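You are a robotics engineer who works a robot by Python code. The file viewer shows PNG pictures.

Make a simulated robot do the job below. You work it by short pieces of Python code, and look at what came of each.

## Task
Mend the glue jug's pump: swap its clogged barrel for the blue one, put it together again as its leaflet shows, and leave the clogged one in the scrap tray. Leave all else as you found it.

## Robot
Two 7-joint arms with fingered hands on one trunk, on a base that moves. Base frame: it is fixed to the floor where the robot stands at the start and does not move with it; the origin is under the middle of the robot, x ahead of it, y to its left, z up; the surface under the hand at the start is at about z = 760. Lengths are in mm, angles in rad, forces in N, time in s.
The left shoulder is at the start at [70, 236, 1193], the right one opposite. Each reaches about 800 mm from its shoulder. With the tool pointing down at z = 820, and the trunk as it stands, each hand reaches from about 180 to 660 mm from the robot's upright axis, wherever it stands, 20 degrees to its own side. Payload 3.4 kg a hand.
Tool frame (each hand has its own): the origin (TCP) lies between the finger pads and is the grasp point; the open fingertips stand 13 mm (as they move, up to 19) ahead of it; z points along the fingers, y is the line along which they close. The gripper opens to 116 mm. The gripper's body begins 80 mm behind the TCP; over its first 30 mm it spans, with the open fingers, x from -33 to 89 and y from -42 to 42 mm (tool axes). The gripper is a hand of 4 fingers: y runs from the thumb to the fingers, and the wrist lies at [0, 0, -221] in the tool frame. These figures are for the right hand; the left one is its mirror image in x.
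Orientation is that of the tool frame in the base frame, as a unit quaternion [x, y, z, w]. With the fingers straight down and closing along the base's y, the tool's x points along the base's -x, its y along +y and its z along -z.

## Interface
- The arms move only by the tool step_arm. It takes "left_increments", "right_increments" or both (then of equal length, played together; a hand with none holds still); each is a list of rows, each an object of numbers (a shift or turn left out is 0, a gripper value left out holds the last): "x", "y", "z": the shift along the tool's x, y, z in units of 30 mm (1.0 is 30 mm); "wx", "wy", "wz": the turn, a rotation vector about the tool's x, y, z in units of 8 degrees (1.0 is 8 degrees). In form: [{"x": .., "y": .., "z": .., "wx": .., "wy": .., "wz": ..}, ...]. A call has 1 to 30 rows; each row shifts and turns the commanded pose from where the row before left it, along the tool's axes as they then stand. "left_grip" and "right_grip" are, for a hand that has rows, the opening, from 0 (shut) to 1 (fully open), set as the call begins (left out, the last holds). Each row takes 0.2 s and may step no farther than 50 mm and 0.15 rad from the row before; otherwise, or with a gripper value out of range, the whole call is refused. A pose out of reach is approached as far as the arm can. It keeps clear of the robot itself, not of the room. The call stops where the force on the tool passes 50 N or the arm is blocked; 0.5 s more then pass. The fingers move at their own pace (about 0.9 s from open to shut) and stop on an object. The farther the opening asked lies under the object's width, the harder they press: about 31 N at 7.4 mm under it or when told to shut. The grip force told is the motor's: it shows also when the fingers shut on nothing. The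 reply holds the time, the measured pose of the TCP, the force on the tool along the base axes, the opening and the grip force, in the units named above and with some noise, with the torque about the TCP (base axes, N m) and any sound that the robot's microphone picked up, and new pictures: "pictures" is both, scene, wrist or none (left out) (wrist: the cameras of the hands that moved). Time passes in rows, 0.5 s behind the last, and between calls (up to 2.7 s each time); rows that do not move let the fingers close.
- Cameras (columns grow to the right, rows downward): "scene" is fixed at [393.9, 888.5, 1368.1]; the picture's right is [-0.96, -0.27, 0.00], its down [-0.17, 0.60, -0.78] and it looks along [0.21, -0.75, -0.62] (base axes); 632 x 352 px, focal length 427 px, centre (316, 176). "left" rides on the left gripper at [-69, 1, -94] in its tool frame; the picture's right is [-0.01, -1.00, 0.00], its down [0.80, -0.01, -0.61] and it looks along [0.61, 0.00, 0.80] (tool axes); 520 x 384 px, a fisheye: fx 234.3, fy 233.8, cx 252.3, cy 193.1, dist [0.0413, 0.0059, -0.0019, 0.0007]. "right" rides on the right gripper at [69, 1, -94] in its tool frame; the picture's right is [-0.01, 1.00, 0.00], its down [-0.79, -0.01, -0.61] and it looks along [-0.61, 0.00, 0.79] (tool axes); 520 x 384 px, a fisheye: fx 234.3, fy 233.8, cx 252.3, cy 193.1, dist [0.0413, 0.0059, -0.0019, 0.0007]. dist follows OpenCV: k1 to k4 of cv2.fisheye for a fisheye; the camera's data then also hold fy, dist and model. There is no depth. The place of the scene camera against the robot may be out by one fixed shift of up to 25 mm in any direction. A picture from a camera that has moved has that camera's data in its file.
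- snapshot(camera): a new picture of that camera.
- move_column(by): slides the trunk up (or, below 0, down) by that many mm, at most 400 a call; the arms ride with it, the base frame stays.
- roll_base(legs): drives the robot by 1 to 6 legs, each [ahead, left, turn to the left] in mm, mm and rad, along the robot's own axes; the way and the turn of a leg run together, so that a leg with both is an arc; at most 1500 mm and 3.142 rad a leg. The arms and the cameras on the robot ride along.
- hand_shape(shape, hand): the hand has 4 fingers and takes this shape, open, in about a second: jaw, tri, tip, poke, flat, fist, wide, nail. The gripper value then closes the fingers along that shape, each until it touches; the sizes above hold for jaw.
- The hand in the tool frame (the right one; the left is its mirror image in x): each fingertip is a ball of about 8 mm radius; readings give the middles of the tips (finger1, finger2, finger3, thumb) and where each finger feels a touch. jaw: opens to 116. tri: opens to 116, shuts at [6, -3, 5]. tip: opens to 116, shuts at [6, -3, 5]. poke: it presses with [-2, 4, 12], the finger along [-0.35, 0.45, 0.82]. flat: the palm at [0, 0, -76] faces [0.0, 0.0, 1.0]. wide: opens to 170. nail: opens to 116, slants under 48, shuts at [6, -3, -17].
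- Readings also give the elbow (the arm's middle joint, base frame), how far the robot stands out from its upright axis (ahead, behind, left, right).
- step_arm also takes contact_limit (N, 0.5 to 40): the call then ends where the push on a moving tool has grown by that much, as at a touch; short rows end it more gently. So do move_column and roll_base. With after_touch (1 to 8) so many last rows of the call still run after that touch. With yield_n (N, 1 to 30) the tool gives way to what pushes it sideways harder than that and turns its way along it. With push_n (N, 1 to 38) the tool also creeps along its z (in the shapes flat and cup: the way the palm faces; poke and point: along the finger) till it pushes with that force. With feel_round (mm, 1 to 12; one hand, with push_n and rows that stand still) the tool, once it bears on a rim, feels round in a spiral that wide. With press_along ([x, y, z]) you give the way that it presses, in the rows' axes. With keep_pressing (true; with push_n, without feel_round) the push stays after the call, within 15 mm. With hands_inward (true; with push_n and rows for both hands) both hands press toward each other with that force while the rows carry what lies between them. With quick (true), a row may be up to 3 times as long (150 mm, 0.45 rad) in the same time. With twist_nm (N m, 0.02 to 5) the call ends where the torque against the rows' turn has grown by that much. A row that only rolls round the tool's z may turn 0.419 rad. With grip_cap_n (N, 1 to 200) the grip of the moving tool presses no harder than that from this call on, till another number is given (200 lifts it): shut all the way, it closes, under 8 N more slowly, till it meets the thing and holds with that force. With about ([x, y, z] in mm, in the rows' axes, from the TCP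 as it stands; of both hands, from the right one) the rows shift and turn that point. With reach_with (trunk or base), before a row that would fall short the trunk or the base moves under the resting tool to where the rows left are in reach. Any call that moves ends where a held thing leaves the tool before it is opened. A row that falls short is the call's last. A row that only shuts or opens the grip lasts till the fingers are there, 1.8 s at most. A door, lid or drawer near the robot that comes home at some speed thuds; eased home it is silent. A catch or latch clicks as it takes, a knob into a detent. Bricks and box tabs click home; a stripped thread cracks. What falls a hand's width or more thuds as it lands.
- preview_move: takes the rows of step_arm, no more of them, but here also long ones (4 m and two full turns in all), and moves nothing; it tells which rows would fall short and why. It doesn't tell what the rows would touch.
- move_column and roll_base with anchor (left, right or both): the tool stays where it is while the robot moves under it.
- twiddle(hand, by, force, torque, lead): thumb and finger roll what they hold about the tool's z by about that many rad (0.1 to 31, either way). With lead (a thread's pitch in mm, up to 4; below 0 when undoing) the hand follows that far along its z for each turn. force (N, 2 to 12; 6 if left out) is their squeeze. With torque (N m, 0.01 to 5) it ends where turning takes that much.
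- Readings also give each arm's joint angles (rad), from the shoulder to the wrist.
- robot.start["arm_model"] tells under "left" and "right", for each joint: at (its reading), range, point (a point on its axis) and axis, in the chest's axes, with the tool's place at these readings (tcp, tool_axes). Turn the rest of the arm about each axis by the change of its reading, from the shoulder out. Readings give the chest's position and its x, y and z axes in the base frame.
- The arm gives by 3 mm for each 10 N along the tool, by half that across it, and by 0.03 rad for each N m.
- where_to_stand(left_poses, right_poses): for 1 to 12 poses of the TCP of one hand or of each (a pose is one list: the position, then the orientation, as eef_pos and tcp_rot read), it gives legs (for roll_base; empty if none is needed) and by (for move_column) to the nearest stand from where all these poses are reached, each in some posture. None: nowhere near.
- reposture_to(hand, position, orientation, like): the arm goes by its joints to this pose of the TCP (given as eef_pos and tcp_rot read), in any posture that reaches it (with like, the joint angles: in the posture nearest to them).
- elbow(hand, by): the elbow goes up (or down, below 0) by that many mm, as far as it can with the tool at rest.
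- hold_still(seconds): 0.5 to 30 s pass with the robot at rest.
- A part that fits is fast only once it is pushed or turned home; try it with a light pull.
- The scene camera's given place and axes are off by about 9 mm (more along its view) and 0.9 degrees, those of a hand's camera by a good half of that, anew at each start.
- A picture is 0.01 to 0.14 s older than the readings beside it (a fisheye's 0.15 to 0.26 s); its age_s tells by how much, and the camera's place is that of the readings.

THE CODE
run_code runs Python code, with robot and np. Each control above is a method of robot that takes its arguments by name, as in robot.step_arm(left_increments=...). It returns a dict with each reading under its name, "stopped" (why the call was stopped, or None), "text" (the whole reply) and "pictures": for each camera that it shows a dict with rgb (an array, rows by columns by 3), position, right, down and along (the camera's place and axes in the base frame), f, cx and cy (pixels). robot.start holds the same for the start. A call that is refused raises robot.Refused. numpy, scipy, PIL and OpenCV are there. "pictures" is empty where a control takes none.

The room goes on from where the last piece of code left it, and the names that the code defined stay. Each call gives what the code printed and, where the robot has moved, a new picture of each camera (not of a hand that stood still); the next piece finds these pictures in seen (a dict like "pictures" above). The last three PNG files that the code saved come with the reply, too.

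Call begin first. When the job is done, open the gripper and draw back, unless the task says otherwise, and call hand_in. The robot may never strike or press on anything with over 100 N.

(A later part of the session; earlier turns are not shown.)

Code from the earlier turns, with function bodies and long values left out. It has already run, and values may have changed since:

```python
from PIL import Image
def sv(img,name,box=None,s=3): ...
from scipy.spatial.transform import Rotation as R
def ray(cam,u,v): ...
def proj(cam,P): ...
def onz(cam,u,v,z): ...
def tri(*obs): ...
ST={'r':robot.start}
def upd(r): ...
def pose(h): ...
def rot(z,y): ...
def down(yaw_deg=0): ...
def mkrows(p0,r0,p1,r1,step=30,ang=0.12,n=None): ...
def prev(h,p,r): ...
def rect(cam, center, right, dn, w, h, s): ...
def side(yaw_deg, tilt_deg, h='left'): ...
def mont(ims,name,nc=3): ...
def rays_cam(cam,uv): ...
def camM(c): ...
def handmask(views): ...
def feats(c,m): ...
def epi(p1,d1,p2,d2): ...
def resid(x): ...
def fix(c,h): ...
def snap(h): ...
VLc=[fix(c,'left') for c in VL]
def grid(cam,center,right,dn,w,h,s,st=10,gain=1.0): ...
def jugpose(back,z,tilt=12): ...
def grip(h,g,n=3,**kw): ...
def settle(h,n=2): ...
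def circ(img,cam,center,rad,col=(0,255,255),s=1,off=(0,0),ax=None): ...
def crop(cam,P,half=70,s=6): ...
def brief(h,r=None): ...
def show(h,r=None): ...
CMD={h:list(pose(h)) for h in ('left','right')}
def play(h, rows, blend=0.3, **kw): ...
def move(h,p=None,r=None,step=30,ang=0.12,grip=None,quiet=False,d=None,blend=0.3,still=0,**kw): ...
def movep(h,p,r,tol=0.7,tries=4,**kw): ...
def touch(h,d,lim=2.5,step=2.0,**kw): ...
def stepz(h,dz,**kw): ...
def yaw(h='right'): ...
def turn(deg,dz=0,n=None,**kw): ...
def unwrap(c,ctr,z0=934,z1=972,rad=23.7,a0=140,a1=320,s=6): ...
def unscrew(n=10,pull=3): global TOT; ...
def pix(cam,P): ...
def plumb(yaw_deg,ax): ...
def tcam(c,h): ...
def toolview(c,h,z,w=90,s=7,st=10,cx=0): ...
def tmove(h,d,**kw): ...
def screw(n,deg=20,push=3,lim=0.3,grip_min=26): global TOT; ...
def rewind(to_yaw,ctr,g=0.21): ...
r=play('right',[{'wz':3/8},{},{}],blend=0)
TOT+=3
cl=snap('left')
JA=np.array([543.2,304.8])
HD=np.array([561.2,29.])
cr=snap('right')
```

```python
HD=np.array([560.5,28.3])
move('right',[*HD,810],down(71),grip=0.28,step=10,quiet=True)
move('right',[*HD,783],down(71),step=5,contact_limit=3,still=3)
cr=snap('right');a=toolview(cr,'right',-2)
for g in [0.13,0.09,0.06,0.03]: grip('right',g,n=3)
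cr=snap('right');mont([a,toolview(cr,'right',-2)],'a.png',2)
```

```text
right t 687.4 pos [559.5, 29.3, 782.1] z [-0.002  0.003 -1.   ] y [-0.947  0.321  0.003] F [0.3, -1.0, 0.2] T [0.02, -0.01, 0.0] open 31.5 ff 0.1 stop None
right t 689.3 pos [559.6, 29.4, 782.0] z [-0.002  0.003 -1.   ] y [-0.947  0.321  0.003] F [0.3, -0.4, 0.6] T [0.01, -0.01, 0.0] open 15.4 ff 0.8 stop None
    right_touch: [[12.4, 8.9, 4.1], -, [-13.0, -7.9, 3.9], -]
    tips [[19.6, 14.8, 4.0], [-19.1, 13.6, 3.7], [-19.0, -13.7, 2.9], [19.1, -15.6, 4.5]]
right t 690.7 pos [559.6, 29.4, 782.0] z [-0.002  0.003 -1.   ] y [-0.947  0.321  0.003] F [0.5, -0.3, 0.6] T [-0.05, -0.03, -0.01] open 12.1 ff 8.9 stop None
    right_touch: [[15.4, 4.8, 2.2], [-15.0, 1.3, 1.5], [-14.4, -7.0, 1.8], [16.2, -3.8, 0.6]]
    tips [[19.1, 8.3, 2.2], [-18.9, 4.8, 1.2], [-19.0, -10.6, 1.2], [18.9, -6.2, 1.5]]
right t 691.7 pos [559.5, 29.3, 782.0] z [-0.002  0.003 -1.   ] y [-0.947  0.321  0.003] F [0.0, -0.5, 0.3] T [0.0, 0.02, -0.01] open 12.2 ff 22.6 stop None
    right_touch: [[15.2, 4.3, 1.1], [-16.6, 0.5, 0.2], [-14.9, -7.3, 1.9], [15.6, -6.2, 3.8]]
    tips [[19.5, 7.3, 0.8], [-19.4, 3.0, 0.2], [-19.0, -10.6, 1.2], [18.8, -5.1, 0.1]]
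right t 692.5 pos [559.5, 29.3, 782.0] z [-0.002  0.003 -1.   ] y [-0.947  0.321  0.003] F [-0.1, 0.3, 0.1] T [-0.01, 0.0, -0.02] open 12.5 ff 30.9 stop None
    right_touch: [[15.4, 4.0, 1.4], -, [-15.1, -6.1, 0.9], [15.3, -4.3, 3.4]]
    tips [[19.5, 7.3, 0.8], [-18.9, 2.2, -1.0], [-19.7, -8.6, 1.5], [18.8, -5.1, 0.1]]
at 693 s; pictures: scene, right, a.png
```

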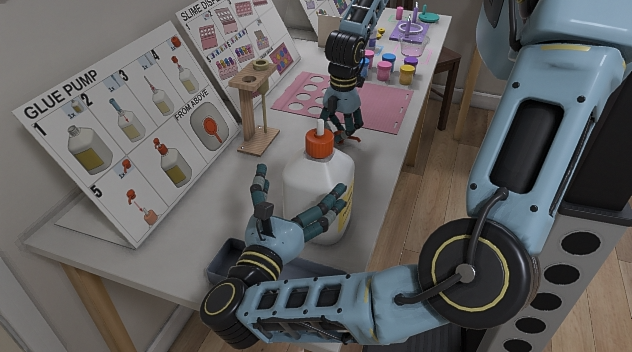

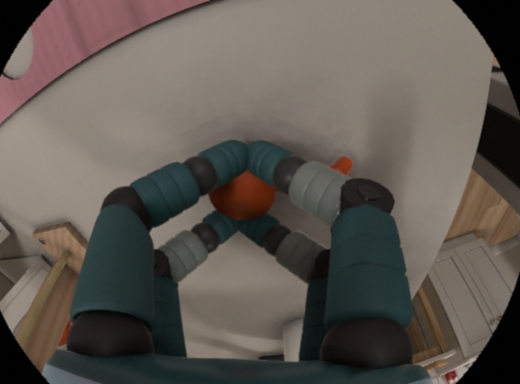

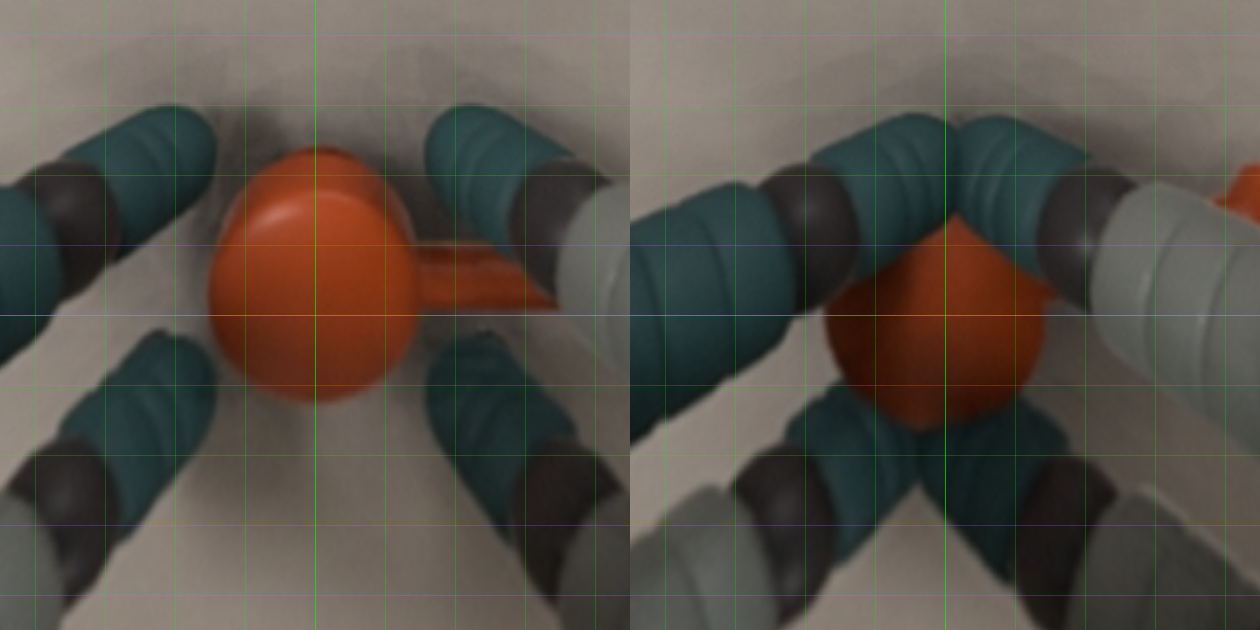

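```python
touch('right',[0,0,-6],1.8,0.8)
grip('right',0.14,n=3);grip('right',0.22,n=3)
CMD['right']=list(pose('right'))
move('right',[*HD,815],step=6,still=1)
move('right',[*HD,830],down(86),grip=0.7,still=4)
cr=snap('right')
mont([grid(cr,[545,30,785],[0,-1,0],[-1,0,0],100,100,7),grid(cr,[545,30,779],[0,-1,0],[-1,0,0],100,100,7)],'a.png',2)
```

```text
right t 694.3 pos [561.4, 30.1, 779.4] z [-0.002  0.003 -1.   ] y [-0.947  0.321  0.003] F [0.2, 0.2, 0.0] T [-0.02, -0.05, 0.0] open 12.5 ff 30.8 stop stopped in row 7 (right hand): the force on the tool changed by as much as was asked; the commanded pose now lies on the row's line, as far along as the tool got
    right_touch: [[16.5, 3.8, 0.9], -, [-14.9, -5.9, 1.2], [16.8, -3.3, 3.0]]
right t 695.6 pos [560.6, 28.3, 780.0] z [-0.002  0.003 -1.   ] y [-0.947  0.321  0.003] F [0.7, 0.5, -0.5] T [-0.04, 0.0, 0.0] open 20.3 ff 7.5 stop None
    tips [[19.0, 20.1, 5.5], [-19.1, 17.4, 5.5], [-18.0, -19.9, 5.2], [16.6, -22.8, 5.8]]
right t 696.5 pos [560.2, 29.0, 779.3] z [-0.002  0.003 -1.   ] y [-0.947  0.321  0.003] F [0.8, -0.4, 0.0] T [0.0, 0.02, -0.01] open 25.0 ff 0.1 stop None
    tips [[19.3, 20.2, 5.4], [-19.2, 20.5, 4.5], [-19.6, -19.1, 3.7], [18.3, -21.1, 5.4]]
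right t 698.2 pos [561.7, 28.6, 816.7] z [-0.002  0.003 -1.   ] y [-0.947  0.321  0.003] F [-0.2, 0.8, 0.5] T [-0.01, -0.01, 0.03] open 25.0 ff 0.0 stop None
right t 699.6 pos [559.8, 28.7, 830.2] z [ 0.001 -0.004 -1.   ] y [-0.997  0.078 -0.002] F [-0.1, -0.2, -0.7] T [-0.04, 0.02, 0.03] open 82.0 ff 0.0 stop None
at 700 s; pictures: scene, right, a.png
```

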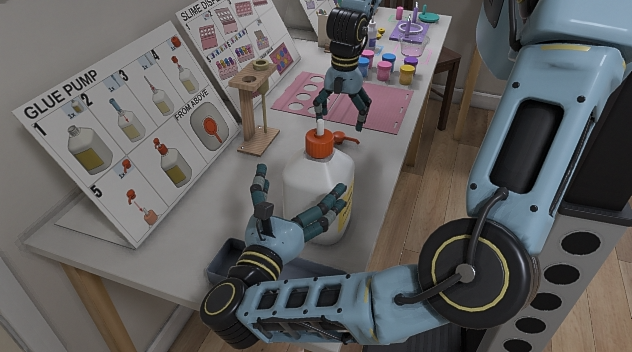

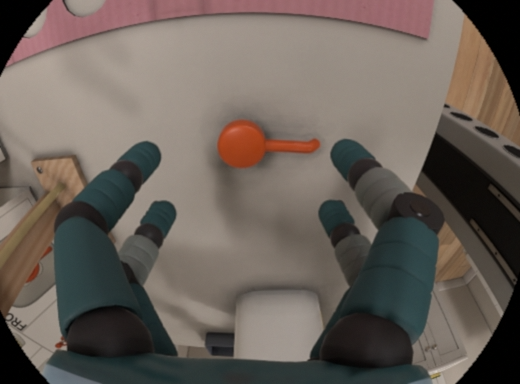

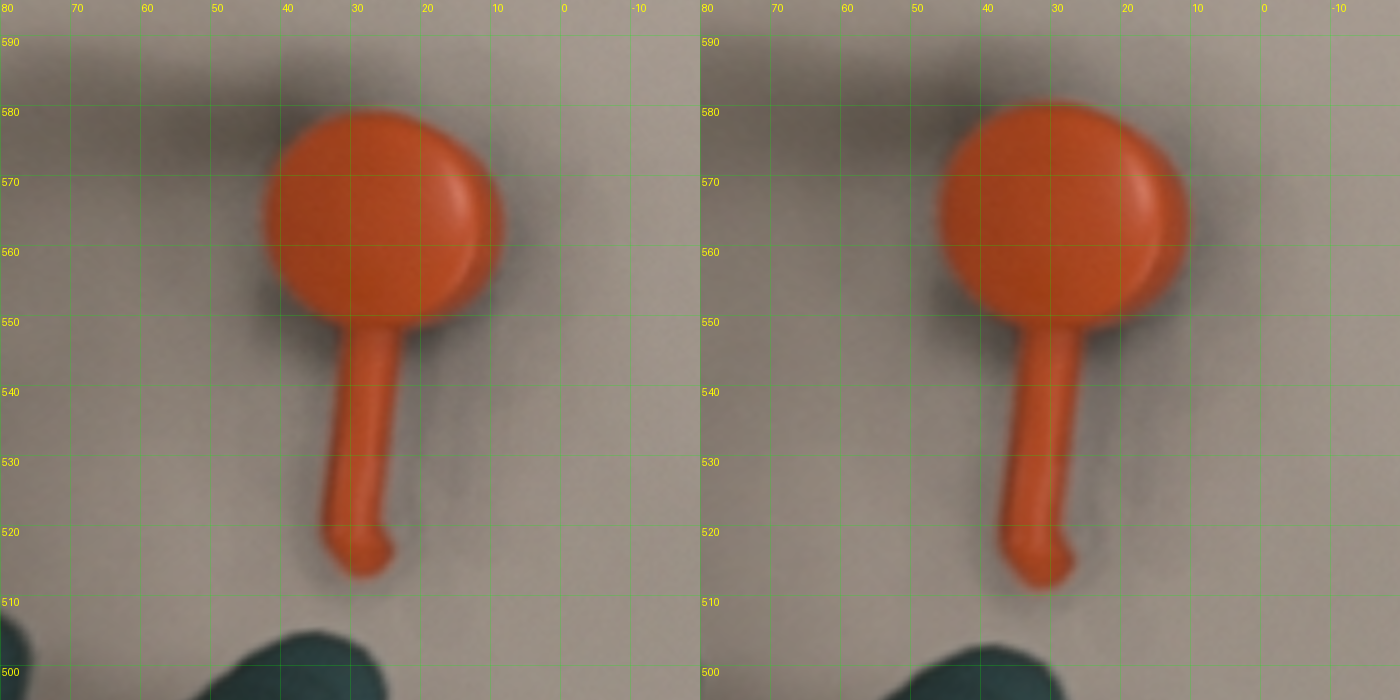

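```python
HD=np.array([563.8,28.0])
move('right',[*HD,810],down(84),grip=0.3,step=10,quiet=True)
move('right',[*HD,783.5],down(84),step=5,contact_limit=3,still=3)
cr=snap('right');a=toolview(cr,'right',-1.5)
grip('right',0.0,n=8,grip_cap_n=12)
cr=snap('right');mont([a,toolview(cr,'right',-1.5)],'a.png',2)
```

```text
right t 702.8 pos [563.8, 26.9, 783.5] z [ 0.003 -0.006 -1.   ] y [-0.994  0.11  -0.003] F [0.1, 1.0, 0.3] T [0.0, -0.05, 0.02] open 33.6 ff 0.0 stop None
right t 705.4 pos [563.9, 26.9, 783.5] z [ 0.003 -0.006 -1.   ] y [-0.994  0.11  -0.003] F [-0.7, -0.5, -0.4] T [0.0, 0.03, -0.01] open 5.8 ff 8.6 stop None
    right_touch: [[16.6, 4.2, 2.8], [-14.0, 5.1, 4.6], [-14.5, -4.8, 2.6], [14.5, -5.8, 3.9]]
    tips [[19.0, 6.1, 3.6], [-19.1, 8.9, 3.2], [-19.3, -6.9, 2.2], [19.5, -8.5, 4.4]]
at 705 s; pictures: scene, right, a.png
```

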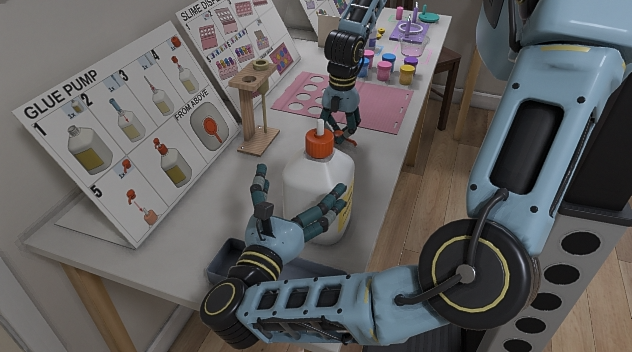

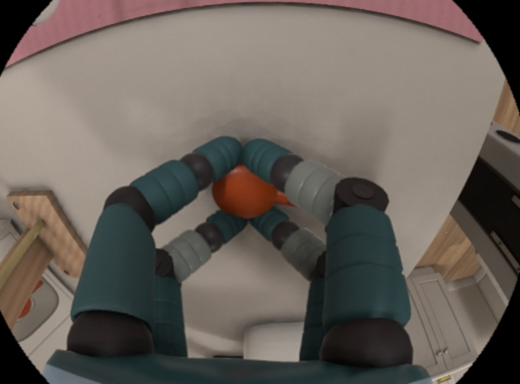

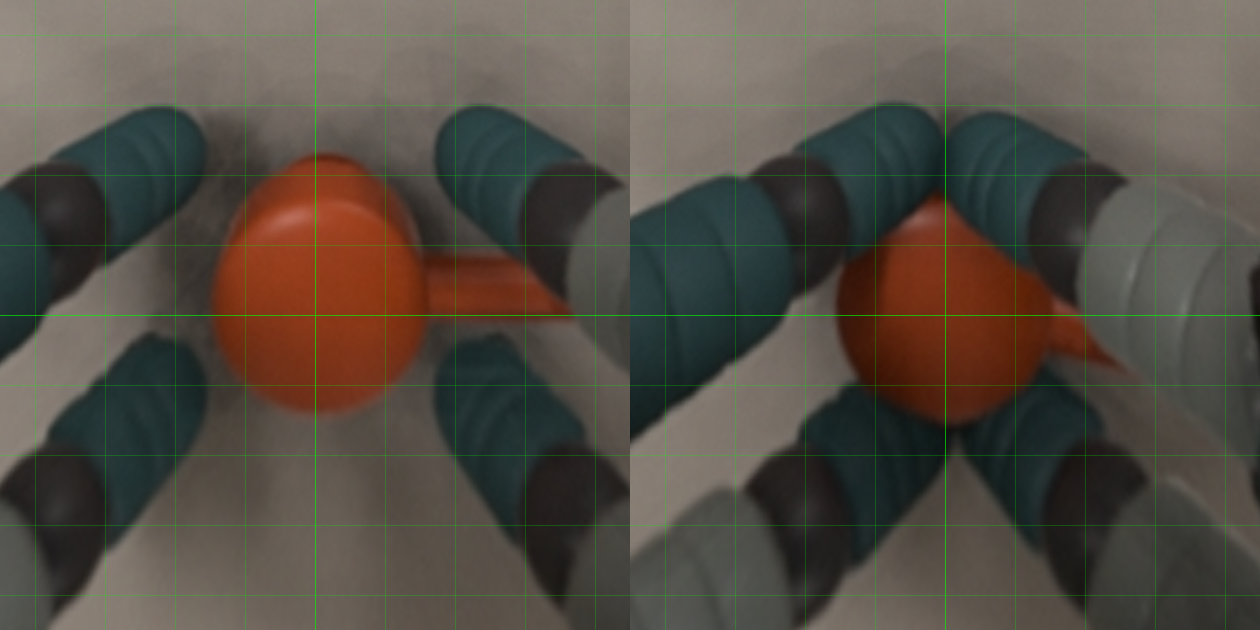

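```python
move('right',d=[0,0,12],step=4,still=3)
r=ST['r'];assert r.get('right_touch') and sum(t is not None for t in r['right_touch'])>=3
move('right',[560,100,900],down(86),step=15,quiet=True)
move('right',[555,170,1045],down(90),step=15,quiet=True)
move('right',[*JA,1045],down(94),step=12,quiet=True)
move('right',[*JA,1028],down(94),step=5,still=3)
cl=snap('left');cr=snap('right')
mont([grid(cl,[530,305,1000],[-1,0,0],[0,0,-1],110,80,7),grid(cr,[530,305,1024],[-1,0,0],[0,1,0],110,80,7)],'a.png',2)
```

```text
right t 707.2 pos [562.7, 27.5, 795.6] z [ 0.003 -0.006 -1.   ] y [-0.994  0.11  -0.003] F [-0.6, 0.2, -1.1] T [0.02, -0.01, 0.0] open 4.2 ff 11.8 stop None
    right_touch: [-, [-14.8, 4.0, 3.3], -, [15.8, -3.4, 3.8]]
Traceback (most recent call last):
  File "code76", line 3, in <module>
    r=ST['r'];assert r.get('right_touch') and sum(t is not None for t in r['right_touch'])>=3
                     ^^^^^^^^^^^^^^^^^^^^^^^^^^^^^^^^^^^^^^^^^^^^^^^^^^^^^^^^^^^^^^^^^^^^^^^^
AssertionError
at 707 s; pictures: scene, right
```

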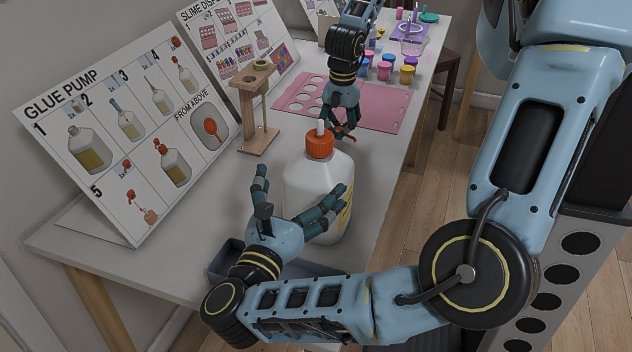

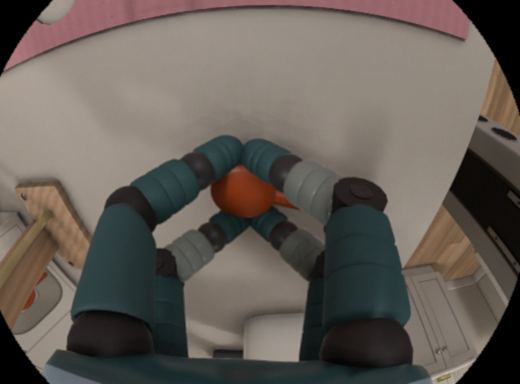

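```python
touch('right',[0,0,-16],1.8,1.0)
grip('right',0.14,n=3);grip('right',0.22,n=3)
CMD['right']=list(pose('right'))
move('right',[*HD,825],step=6,quiet=True)
move('right',[545,30,830],down(165),grip=0.45,still=4)
print(ST['r']['right_joint angles'])
cr=snap('right')
mont([grid(cr,[545,30,785],[0,-1,0],[-1,0,0],100,100,7),grid(cr,[545,30,779],[0,-1,0],[-1,0,0],100,100,7)],'a.png',2)
```

```text
right t 711.1 pos [563.2, 27.4, 781.3] z [ 0.005 -0.003 -1.   ] y [-0.994  0.107 -0.006] F [0.4, 0.0, 1.7] T [-0.01, -0.01, 0.02] open 3.8 ff 12.0 stop stopped in row 16 (right hand): the force on the tool changed by as much as was asked; the commanded pose now lies on the row's line, as far along as the tool got
    right_touch: [-, [-15.0, 3.9, 2.7], -, [16.2, -3.4, 3.2]]
right t 713.0 pos [563.1, 27.1, 780.5] z [ 0.005 -0.003 -1.   ] y [-0.994  0.107 -0.006] F [0.1, -0.1, 0.2] T [0.0, -0.02, 0.01] open 17.8 ff 0.0 stop None
    tips [[19.0, 21.5, 5.8], [-19.3, 17.7, 5.1], [-19.3, -15.8, 4.9], [17.6, -17.8, 4.8]]
right t 713.9 pos [564.1, 28.7, 781.7] z [ 0.005 -0.003 -1.   ] y [-0.994  0.107 -0.006] F [-0.7, -0.5, 1.6] T [0.02, 0.01, 0.04] open 26.2 ff 0.0 stop None
    tips [[19.4, 20.2, 4.3], [-18.4, 21.0, 4.3], [-18.7, -21.1, 5.0], [17.8, -21.0, 4.4]]
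right t 719.4 pos [544.4, 30.1, 830.8] z [-0.004 -0.001 -1.   ] y [-0.256 -0.967  0.002] F [0.3, -0.2, 0.0] T [-0.02, -0.01, 0.01] open 52.3 ff 0.1 stop None
[1.454, 0.78, -2.203, 2.014, -2.011, 0.984, 0.089]
at 719 s; pictures: scene, right, a.png
```

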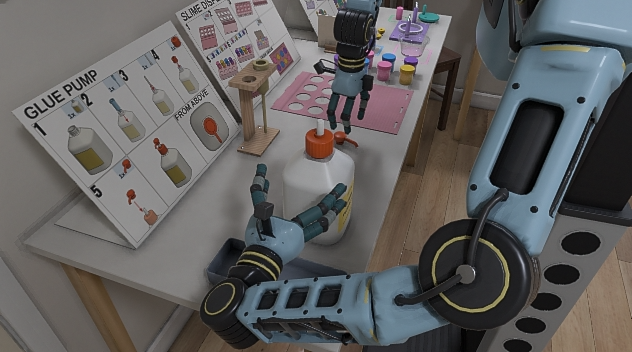

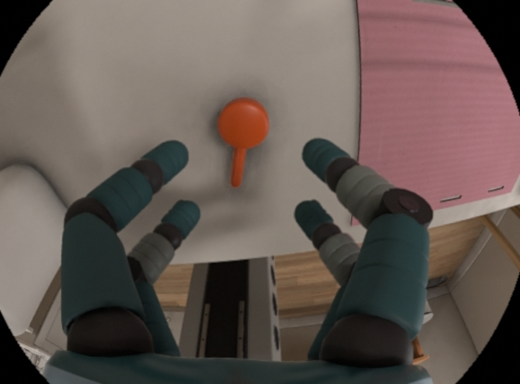

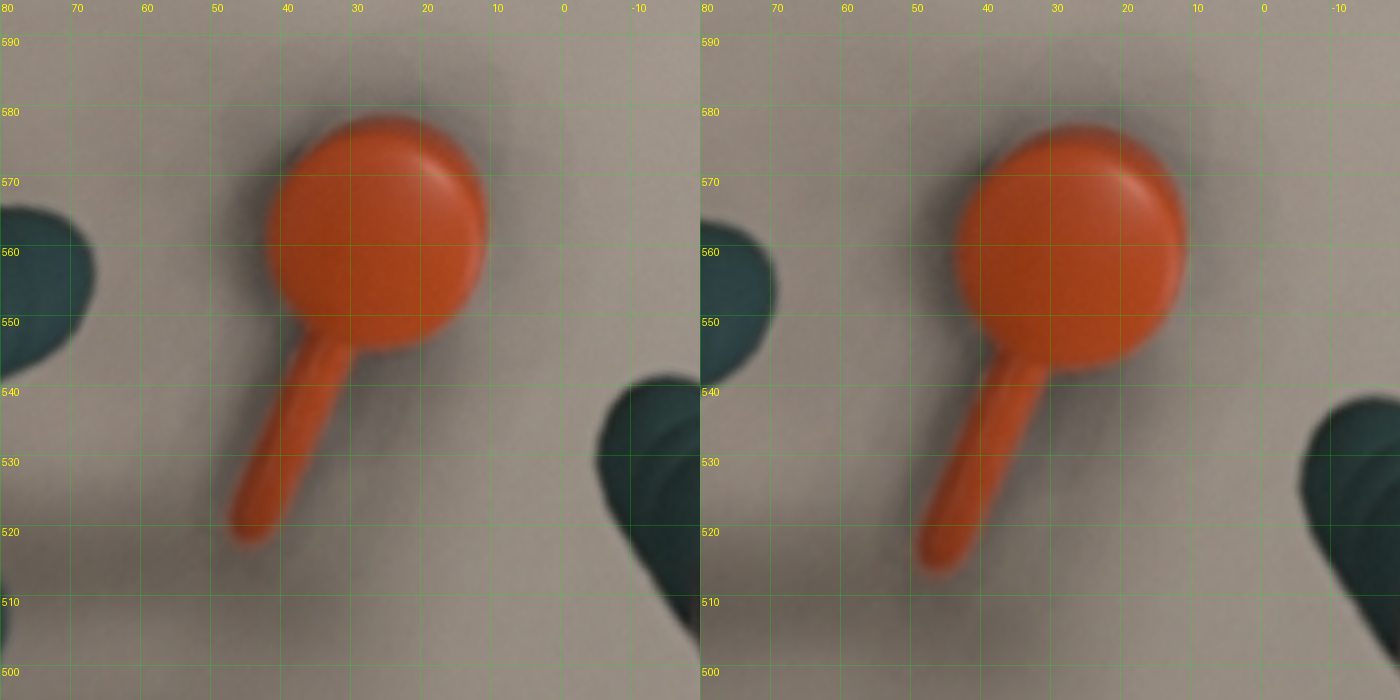

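```python
HD=np.array([560.7,27.0]);rH=down(157.5);off=-rH.apply([19,0,0])[:2]
move('right',[*(HD+off),810],rH,grip=0.42,step=10,quiet=True)
move('right',[*(HD+off),783.5],rH,step=5,contact_limit=3,still=3)
cr=snap('right');Image.fromarray(toolview(cr,'right',-1,cx=19,s=8)).save('a.png')
```

```text
right t 722.5 pos [543.7, 34.2, 783.7] z [-0.002  0.002 -1.   ] y [-0.379 -0.925 -0.002] F [0.1, 0.1, -0.7] T [0.01, 0.0, 0.01] open 48.7 ff 0.1 stop None
at 723 s; pictures: scene, right, a.png
```

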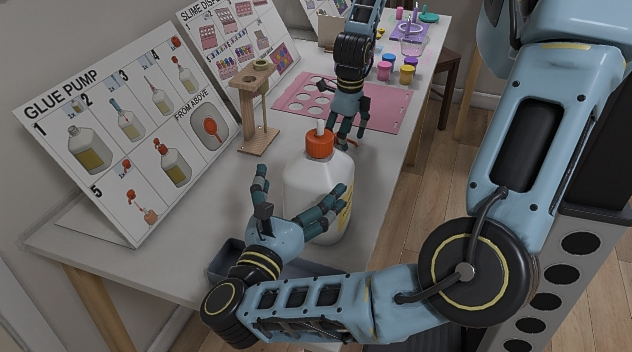

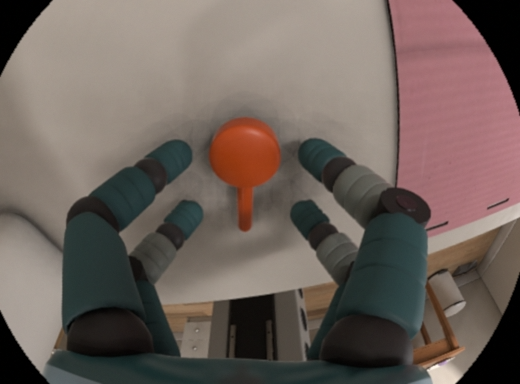

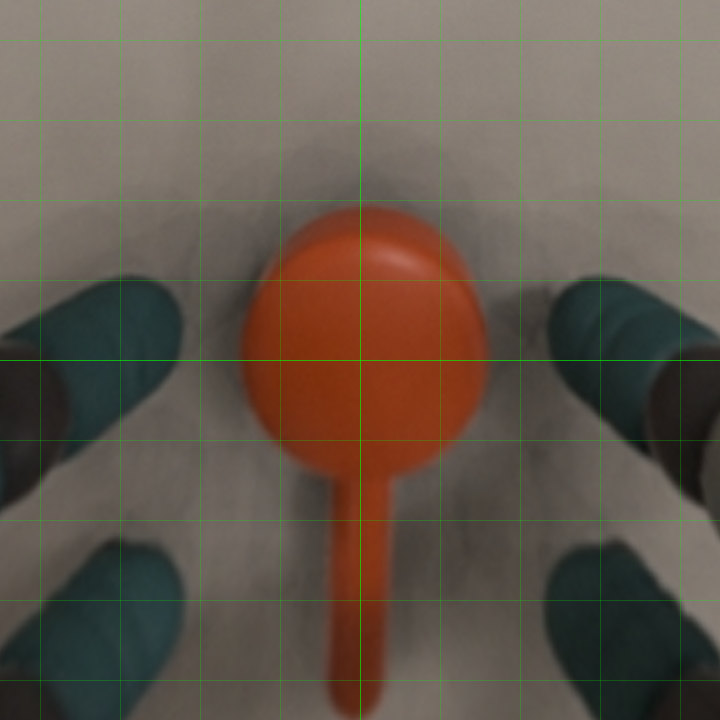

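```python
grip('right',0.29,n=3);grip('right',0.19,n=4,grip_cap_n=20)
cr=snap('right');a=toolview(cr,'right',-1,cx=19,s=7)
move('right',d=[0,0,12],step=4,still=4);print(ST['r']['right_fingertips'])
cr=snap('right');mont([a,toolview(cr,'right',-1,cx=19,s=7)],'a.png',2)
```

```text
right t 723.9 pos [543.7, 34.2, 783.7] z [-0.002  0.002 -1.   ] y [-0.379 -0.925 -0.002] F [-0.4, -0.2, -0.1] T [0.01, -0.01, 0.01] open 31.6 ff 0.0 stop None
    tips [[19.5, 24.6, 6.3], [-18.1, 23.9, 5.0], [-20.0, -25.4, 4.6], [17.7, -25.1, 5.4]]
right t 725.8 pos [543.7, 34.2, 783.7] z [-0.002  0.002 -1.   ] y [-0.379 -0.925 -0.002] F [-0.6, 0.8, 0.6] T [0.02, 0.01, -0.01] open 24.0 ff 5.8 stop None
    right_touch: [[17.0, 16.2, 4.8], -, -, [19.0, -15.0, 4.7]]
    tips [[19.4, 22.9, 5.1], [-19.2, 14.4, 3.6], [-18.9, -15.8, 2.8], [18.2, -21.1, 4.9]]
right t 727.8 pos [543.0, 33.1, 796.2] z [-0.002  0.002 -1.   ] y [-0.379 -0.925 -0.002] F [-0.3, -0.1, -0.5] T [0.02, -0.01, -0.01] open 22.4 ff 5.1 stop None
    right_touch: [[18.5, 16.8, 5.2], -, -, [19.1, -14.3, 4.5]]
[[19.4, 22.9, 5.1], [-19.2, 14.4, 3.6], [-18.8, -13.6, 3.6], [18.2, -21.1, 4.9]]
at 728 s; pictures: scene, right, a.png
```

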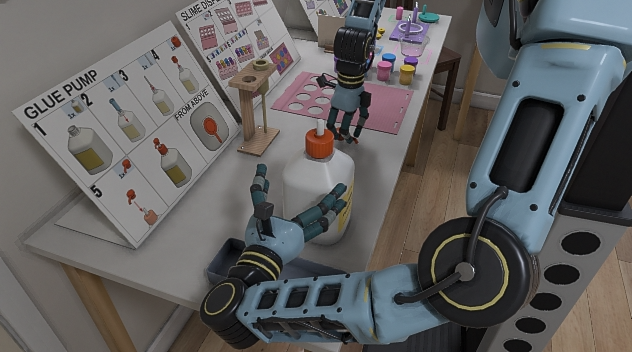

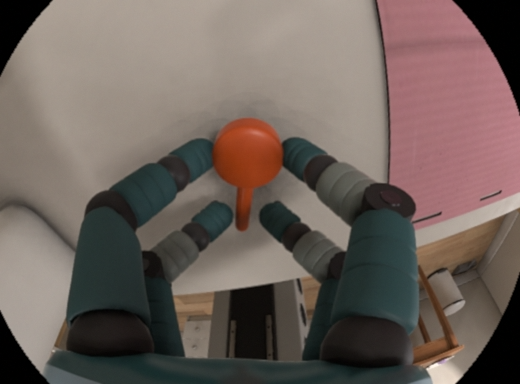

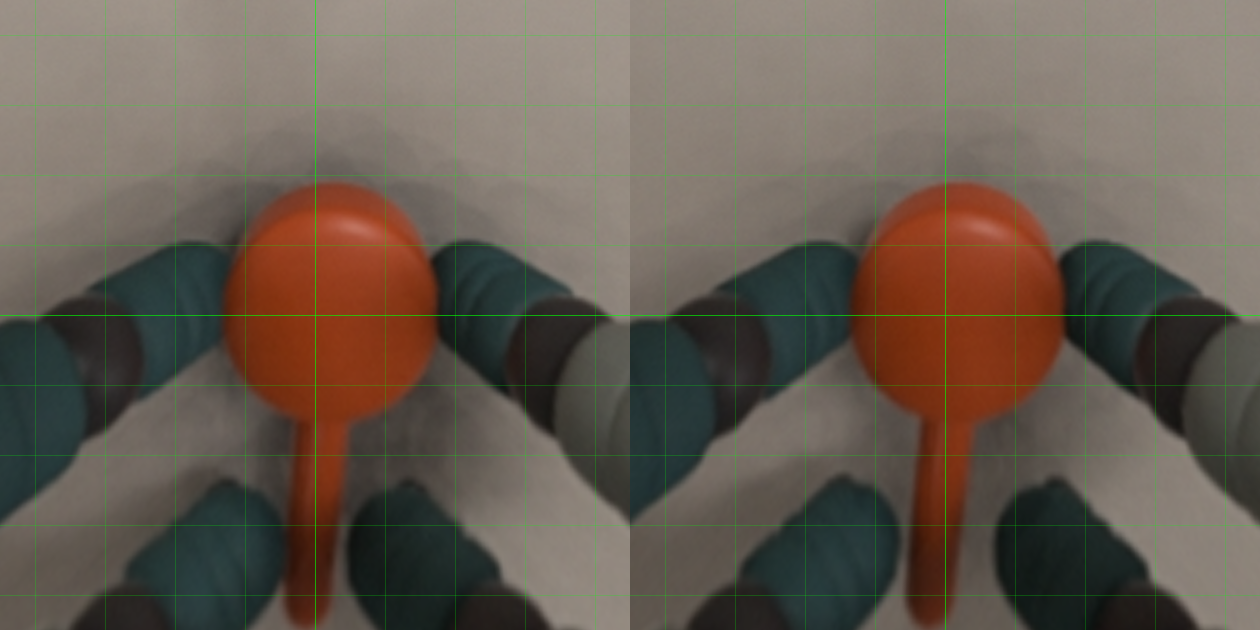

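```python
grip('right',0.13,n=4,grip_cap_n=20)
settle('right',4);show('right');print(ST['r']['right_fingertips'])
cr=snap('right');Image.fromarray(toolview(cr,'right',-1,cx=10,s=7)).save('a.png')
```

```text
right t 729.0 pos [543.0, 33.1, 796.2] z [-0.002  0.002 -1.   ] y [-0.379 -0.925 -0.002] F [0.0, 0.9, -0.2] T [0.04, -0.01, 0.01] open 21.8 ff 19.8 stop None
    right_touch: [[18.1, 17.8, 5.5], -, -, [18.2, -14.0, 4.1]]
    tips [[18.4, 21.4, 5.2], [-19.3, 3.1, -2.0], [-18.6, -5.9, -0.6], [18.0, -18.9, 4.0]]
right t 729.9 pos [543.0, 33.1, 796.2] z [-0.002  0.002 -1.   ] y [-0.379 -0.925 -0.002] F [-0.4, -0.6, -1.1] T [0.02, -0.02, 0.0] open 21.8 ff 19.4 stop None
    right_touch: [[18.0, 18.3, 5.3], -, -, [19.3, -14.4, 4.2]]
[[18.4, 21.4, 5.2], [-19.3, 3.1, -2.0], [-18.6, -5.9, -0.6], [18.0, -18.9, 4.0]]
at 730 s; pictures: scene, a.png
```

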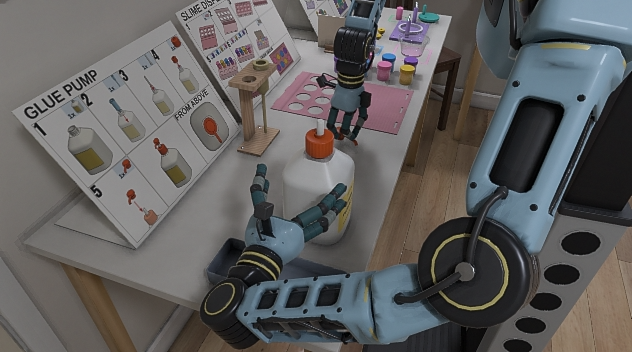

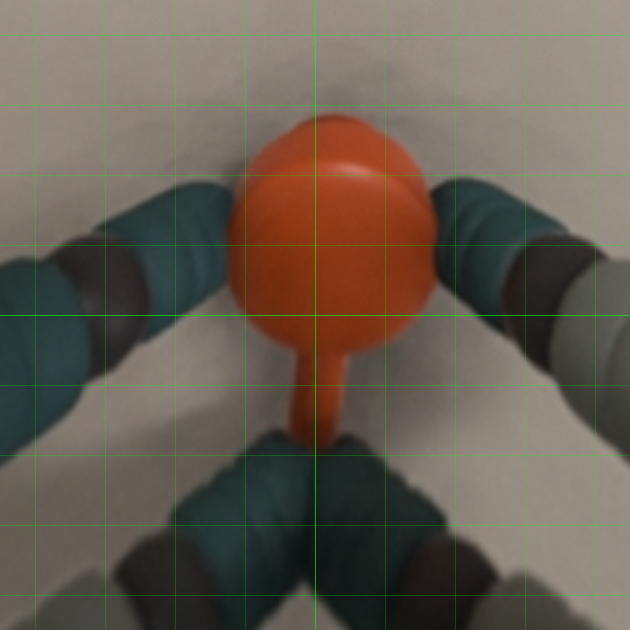

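```python
move('right',[550,100,900],down(165),step=15,quiet=True)
move('right',[540,170,1050],down(175),step=15,quiet=True)
rH=down(179);off=-rH.apply([19,2,0])[:2]
move('right',[*(JA+off),1050],rH,step=12,quiet=True)
move('right',[*(JA+off),1031],rH,step=5,still=3)
cl=snap('left');cr=snap('right')
mont([grid(cl,[525,305,1000],[-1,0,0],[0,0,-1],110,80,7),toolview(cr,'right',0,cx=15,s=7,w=110)[105:665]],'a.png',2)
```

```text
right t 740.2 pos [523.2, 307.8, 1030.2] z [ 0.002  0.004 -1.   ] y [-0.018 -1.    -0.004] F [-0.1, -0.4, 0.4] T [0.01, -0.02, 0.0] open 21.2 ff 20.0 stop None
    right_touch: [[18.5, 17.2, 3.9], -, -, [19.5, -15.3, 4.1]]
at 740 s; pictures: scene, right, a.png
```

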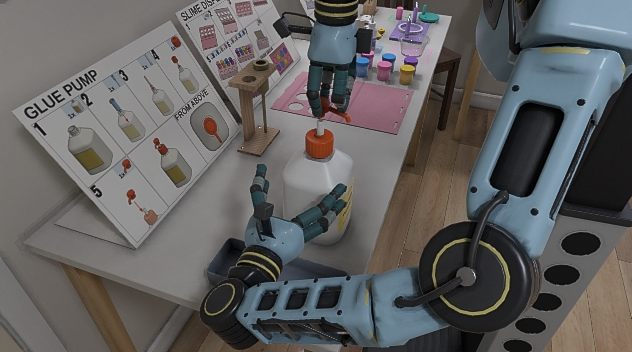

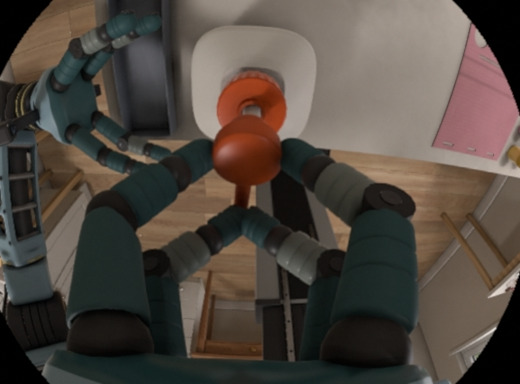

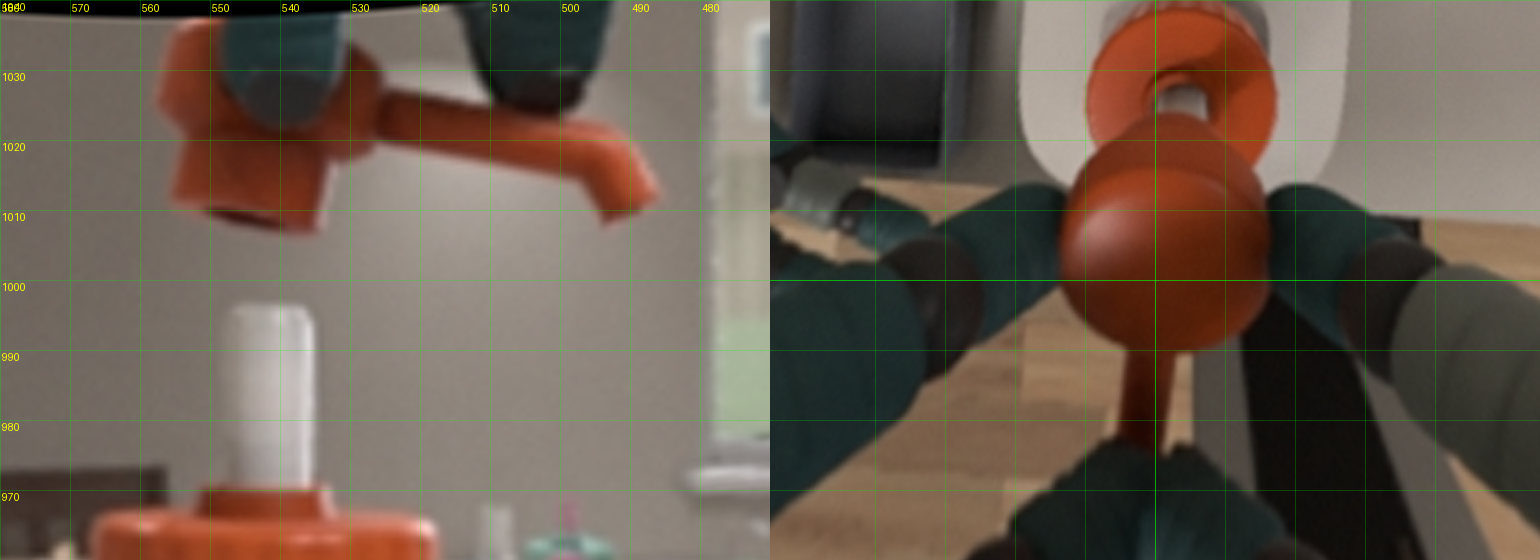

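```python
def about(h,pt,rv_deg,shift=(0,0,0),**kw):
    p,r=CMD[h];Q=R.from_rotvec(np.radians(rv_deg));pt=np.array(pt,float)
    return move(h,pt+Q.apply(p-pt)+np.array(shift,float),Q*r,blend=0,ang=0.06,**kw)
about('right',[546,305,1009.3],[0,11,1.5],[-3.5,0,-5],still=3)
cl=snap('left');cr=snap('right')
mont([grid(cl,[525,305,1000],[-1,0,0],[0,0,-1],110,80,7),grid(cr,[543,305,1000],[0,1,0],[-1,0,0],110,80,7)],'a.png',2)
```

```text
right t 741.7 pos [525.7, 306.1, 1029.7] z [-0.193  0.003 -0.981] y [ 0.01  -1.    -0.005] F [0.5, 0.2, -0.6] T [-0.01, -0.02, 0.0] open 21.2 ff 19.5 stop None
    right_touch: [[17.8, 17.4, 4.5], -, -, [19.3, -15.8, 3.9]]
at 742 s; pictures: scene, right, a.png
```

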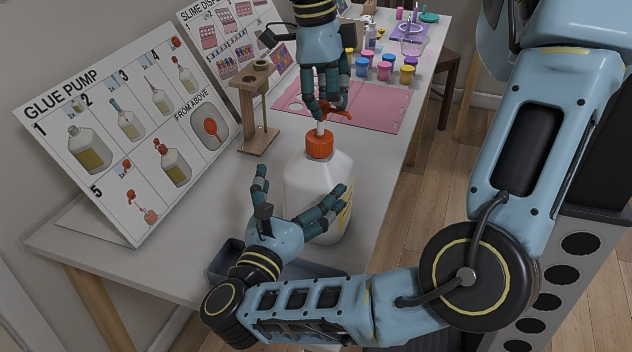

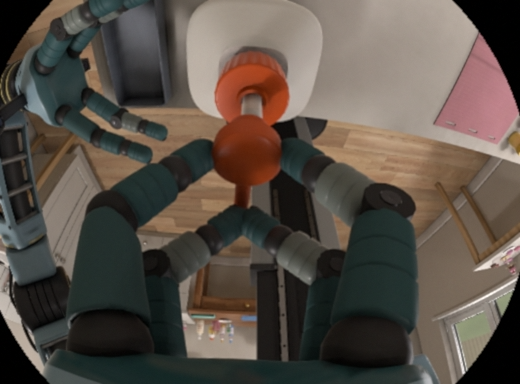

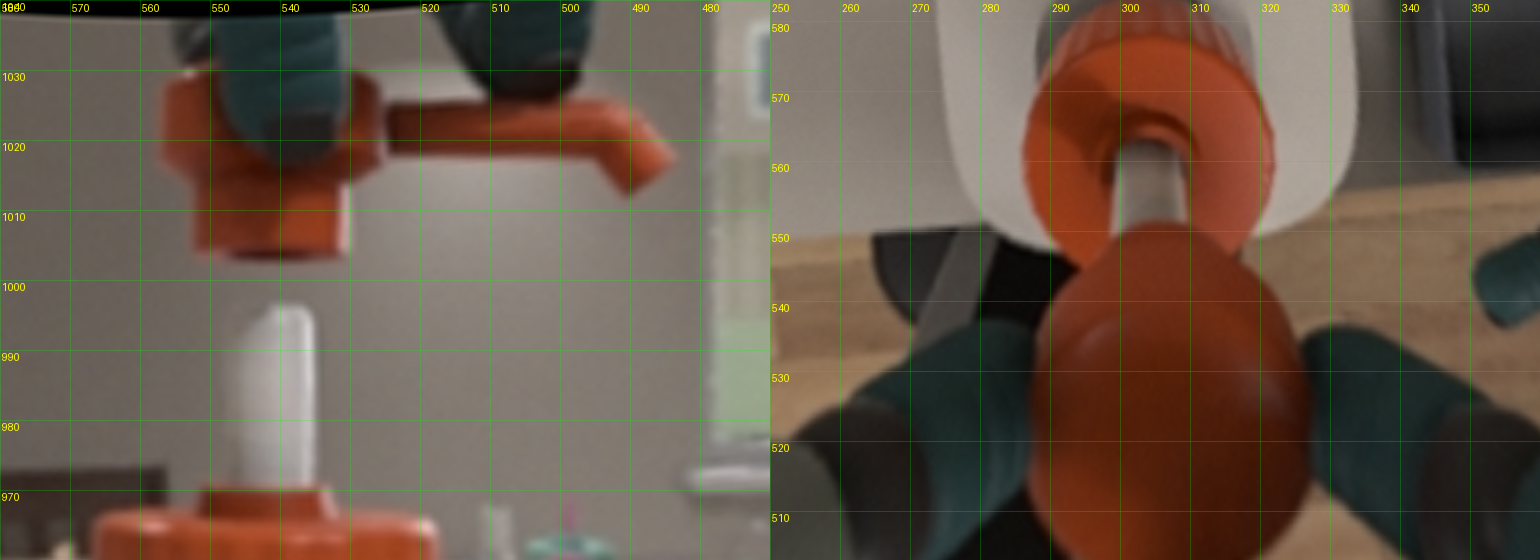

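```python
move('right',d=[0.2,-0.7,-3],quiet=True,blend=0)
r=touch('right',[0,0,-14],3,0.8)
settle('right',3);brief('right')
cl=snap('left')
Image.fromarray(grid(cl,[525,305,1000],[-1,0,0],[0,0,-1],110,80,8)).save('a.png')
```

```text
right t 745.3 pos [525.0, 305.3, 1020.0] z [-0.193  0.001 -0.981] y [ 0.008 -1.    -0.003] F [-0.4, -0.4, 0.5] T [-0.01, -0.04, 0.02] open 21.2 ff 20.1 stop stopped in row 12 (right hand): the force on the tool changed by as much as was asked; the commanded pose now lies on the row's line, as far along as the tool got
    right_touch: [[17.8, 17.5, 3.7], -, -, [19.3, -15.1, 5.1]]
746.0 [525.0, 305.2, 1020.0] F [0.11, 0.17, 1.03] T [0.01, 0.0, -0.01] op 21.2 19.5
at 746 s; pictures: scene, right, a.png
```

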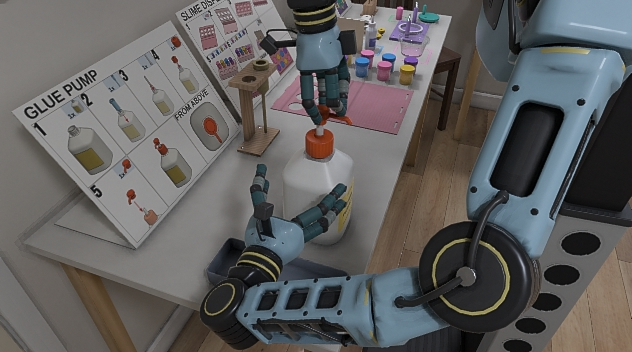

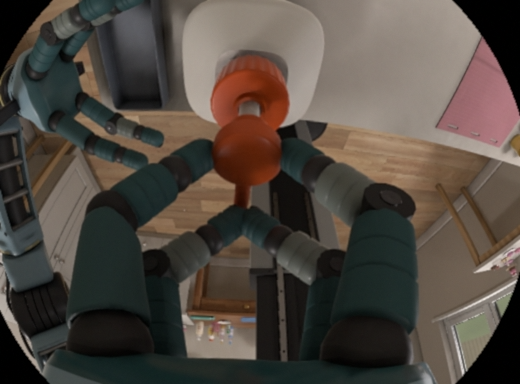

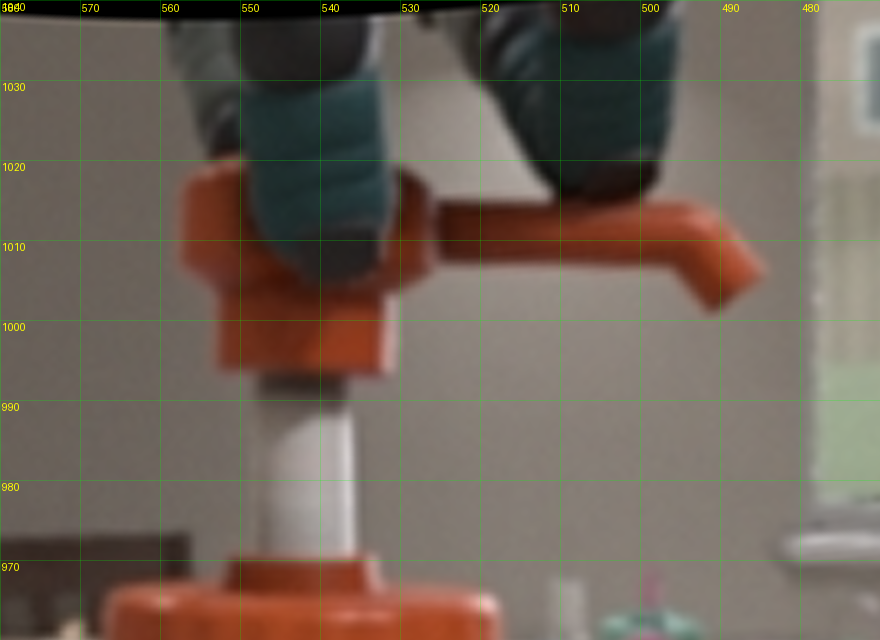

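```python
for i in range(11):
    r=move('right',d=[0,0,-1.4],still=3,quiet=True,blend=0);brief('right');print('     ',r.get('right_touch'))
    if r['right_mean force'][2]>15 or r['stopped']:break
cl=snap('left')
Image.fromarray(grid(cl,[525,305,1000],[-1,0,0],[0,0,-1],110,80,8)).save('a.png')
```

```text
746.9 [523.7, 305.6, 1017.3] F [-0.21, -0.6, 2.99] T [0.0, -0.07, 0.0] op 21.2 19.6 
      [[17.6, 17.8, 4.4], None, None, [19.1, -15.5, 4.1]]
747.8 [525.3, 304.3, 1018.1] F [0.08, -0.3, 4.28] T [-0.01, -0.08, -0.02] op 21.2 19.4 
      [[18.5, 16.8, 3.6], None, None, [19.2, -15.3, 4.2]]
748.7 [525.6, 304.3, 1017.6] F [-0.09, -0.08, 5.24] T [0.0, -0.07, 0.03] op 21.2 20.4 
      [[17.1, 17.0, 4.0], None, None, [19.2, -15.0, 3.3]]
749.6 [525.6, 304.4, 1016.5] F [-0.22, -0.01, 6.45] T [-0.03, -0.14, 0.0] op 21.2 20.4 
      [[18.5, 16.8, 4.5], None, None, [19.1, -15.2, 3.9]]
750.5 [526.3, 305.7, 1015.7] F [-0.22, -0.13, 8.0] T [0.0, -0.11, 0.03] op 21.3 19.3 
      [[18.4, 16.3, 4.4], None, None, [19.5, -15.1, 3.8]]
751.4 [526.3, 304.3, 1015.2] F [-0.58, -0.14, 9.53] T [0.0, -0.14, 0.0] op 21.3 20.1 
      [[17.9, 16.7, 3.9], None, None, [18.5, -15.1, 3.7]]
752.3 [525.0, 306.6, 1013.1] F [-0.41, -0.67, 9.08] T [-0.05, -0.16, 0.01] op 21.3 19.9 
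      [[18.2, 16.2, 4.2], None, None, [18.9, -15.4, 3.4]]
753.2 [525.3, 306.0, 1011.2] F [-0.03, -0.39, 7.85] T [-0.01, -0.1, -0.01] op 21.3 20.0  heard: snap
      [[18.2, 16.5, 4.0], None, None, [19.4, -14.3, 3.8]]
754.2 [525.2, 305.7, 1011.3] F [0.44, -0.68, 9.84] T [-0.02, -0.18, -0.02] op 21.3 19.9 
      [[17.8, 15.6, 3.8], None, None, [19.3, -15.2, 3.6]]
755.1 [525.7, 305.8, 1011.2] F [-0.06, -0.71, 10.96] T [-0.04, -0.14, -0.04] op 21.3 20.4 
      [[18.3, 16.8, 4.3], None, None, [18.9, -15.6, 4.1]]
756.5 [525.1, 306.2, 1010.6] F [0.08, -0.84, 15.81] T [-0.04, -0.25, -0.03] op 21.8 20.0 
      [[17.9, 16.7, 3.8], None, None, [19.2, -15.5, 3.9]]
at 757 s; pictures: scene, right, a.png
```

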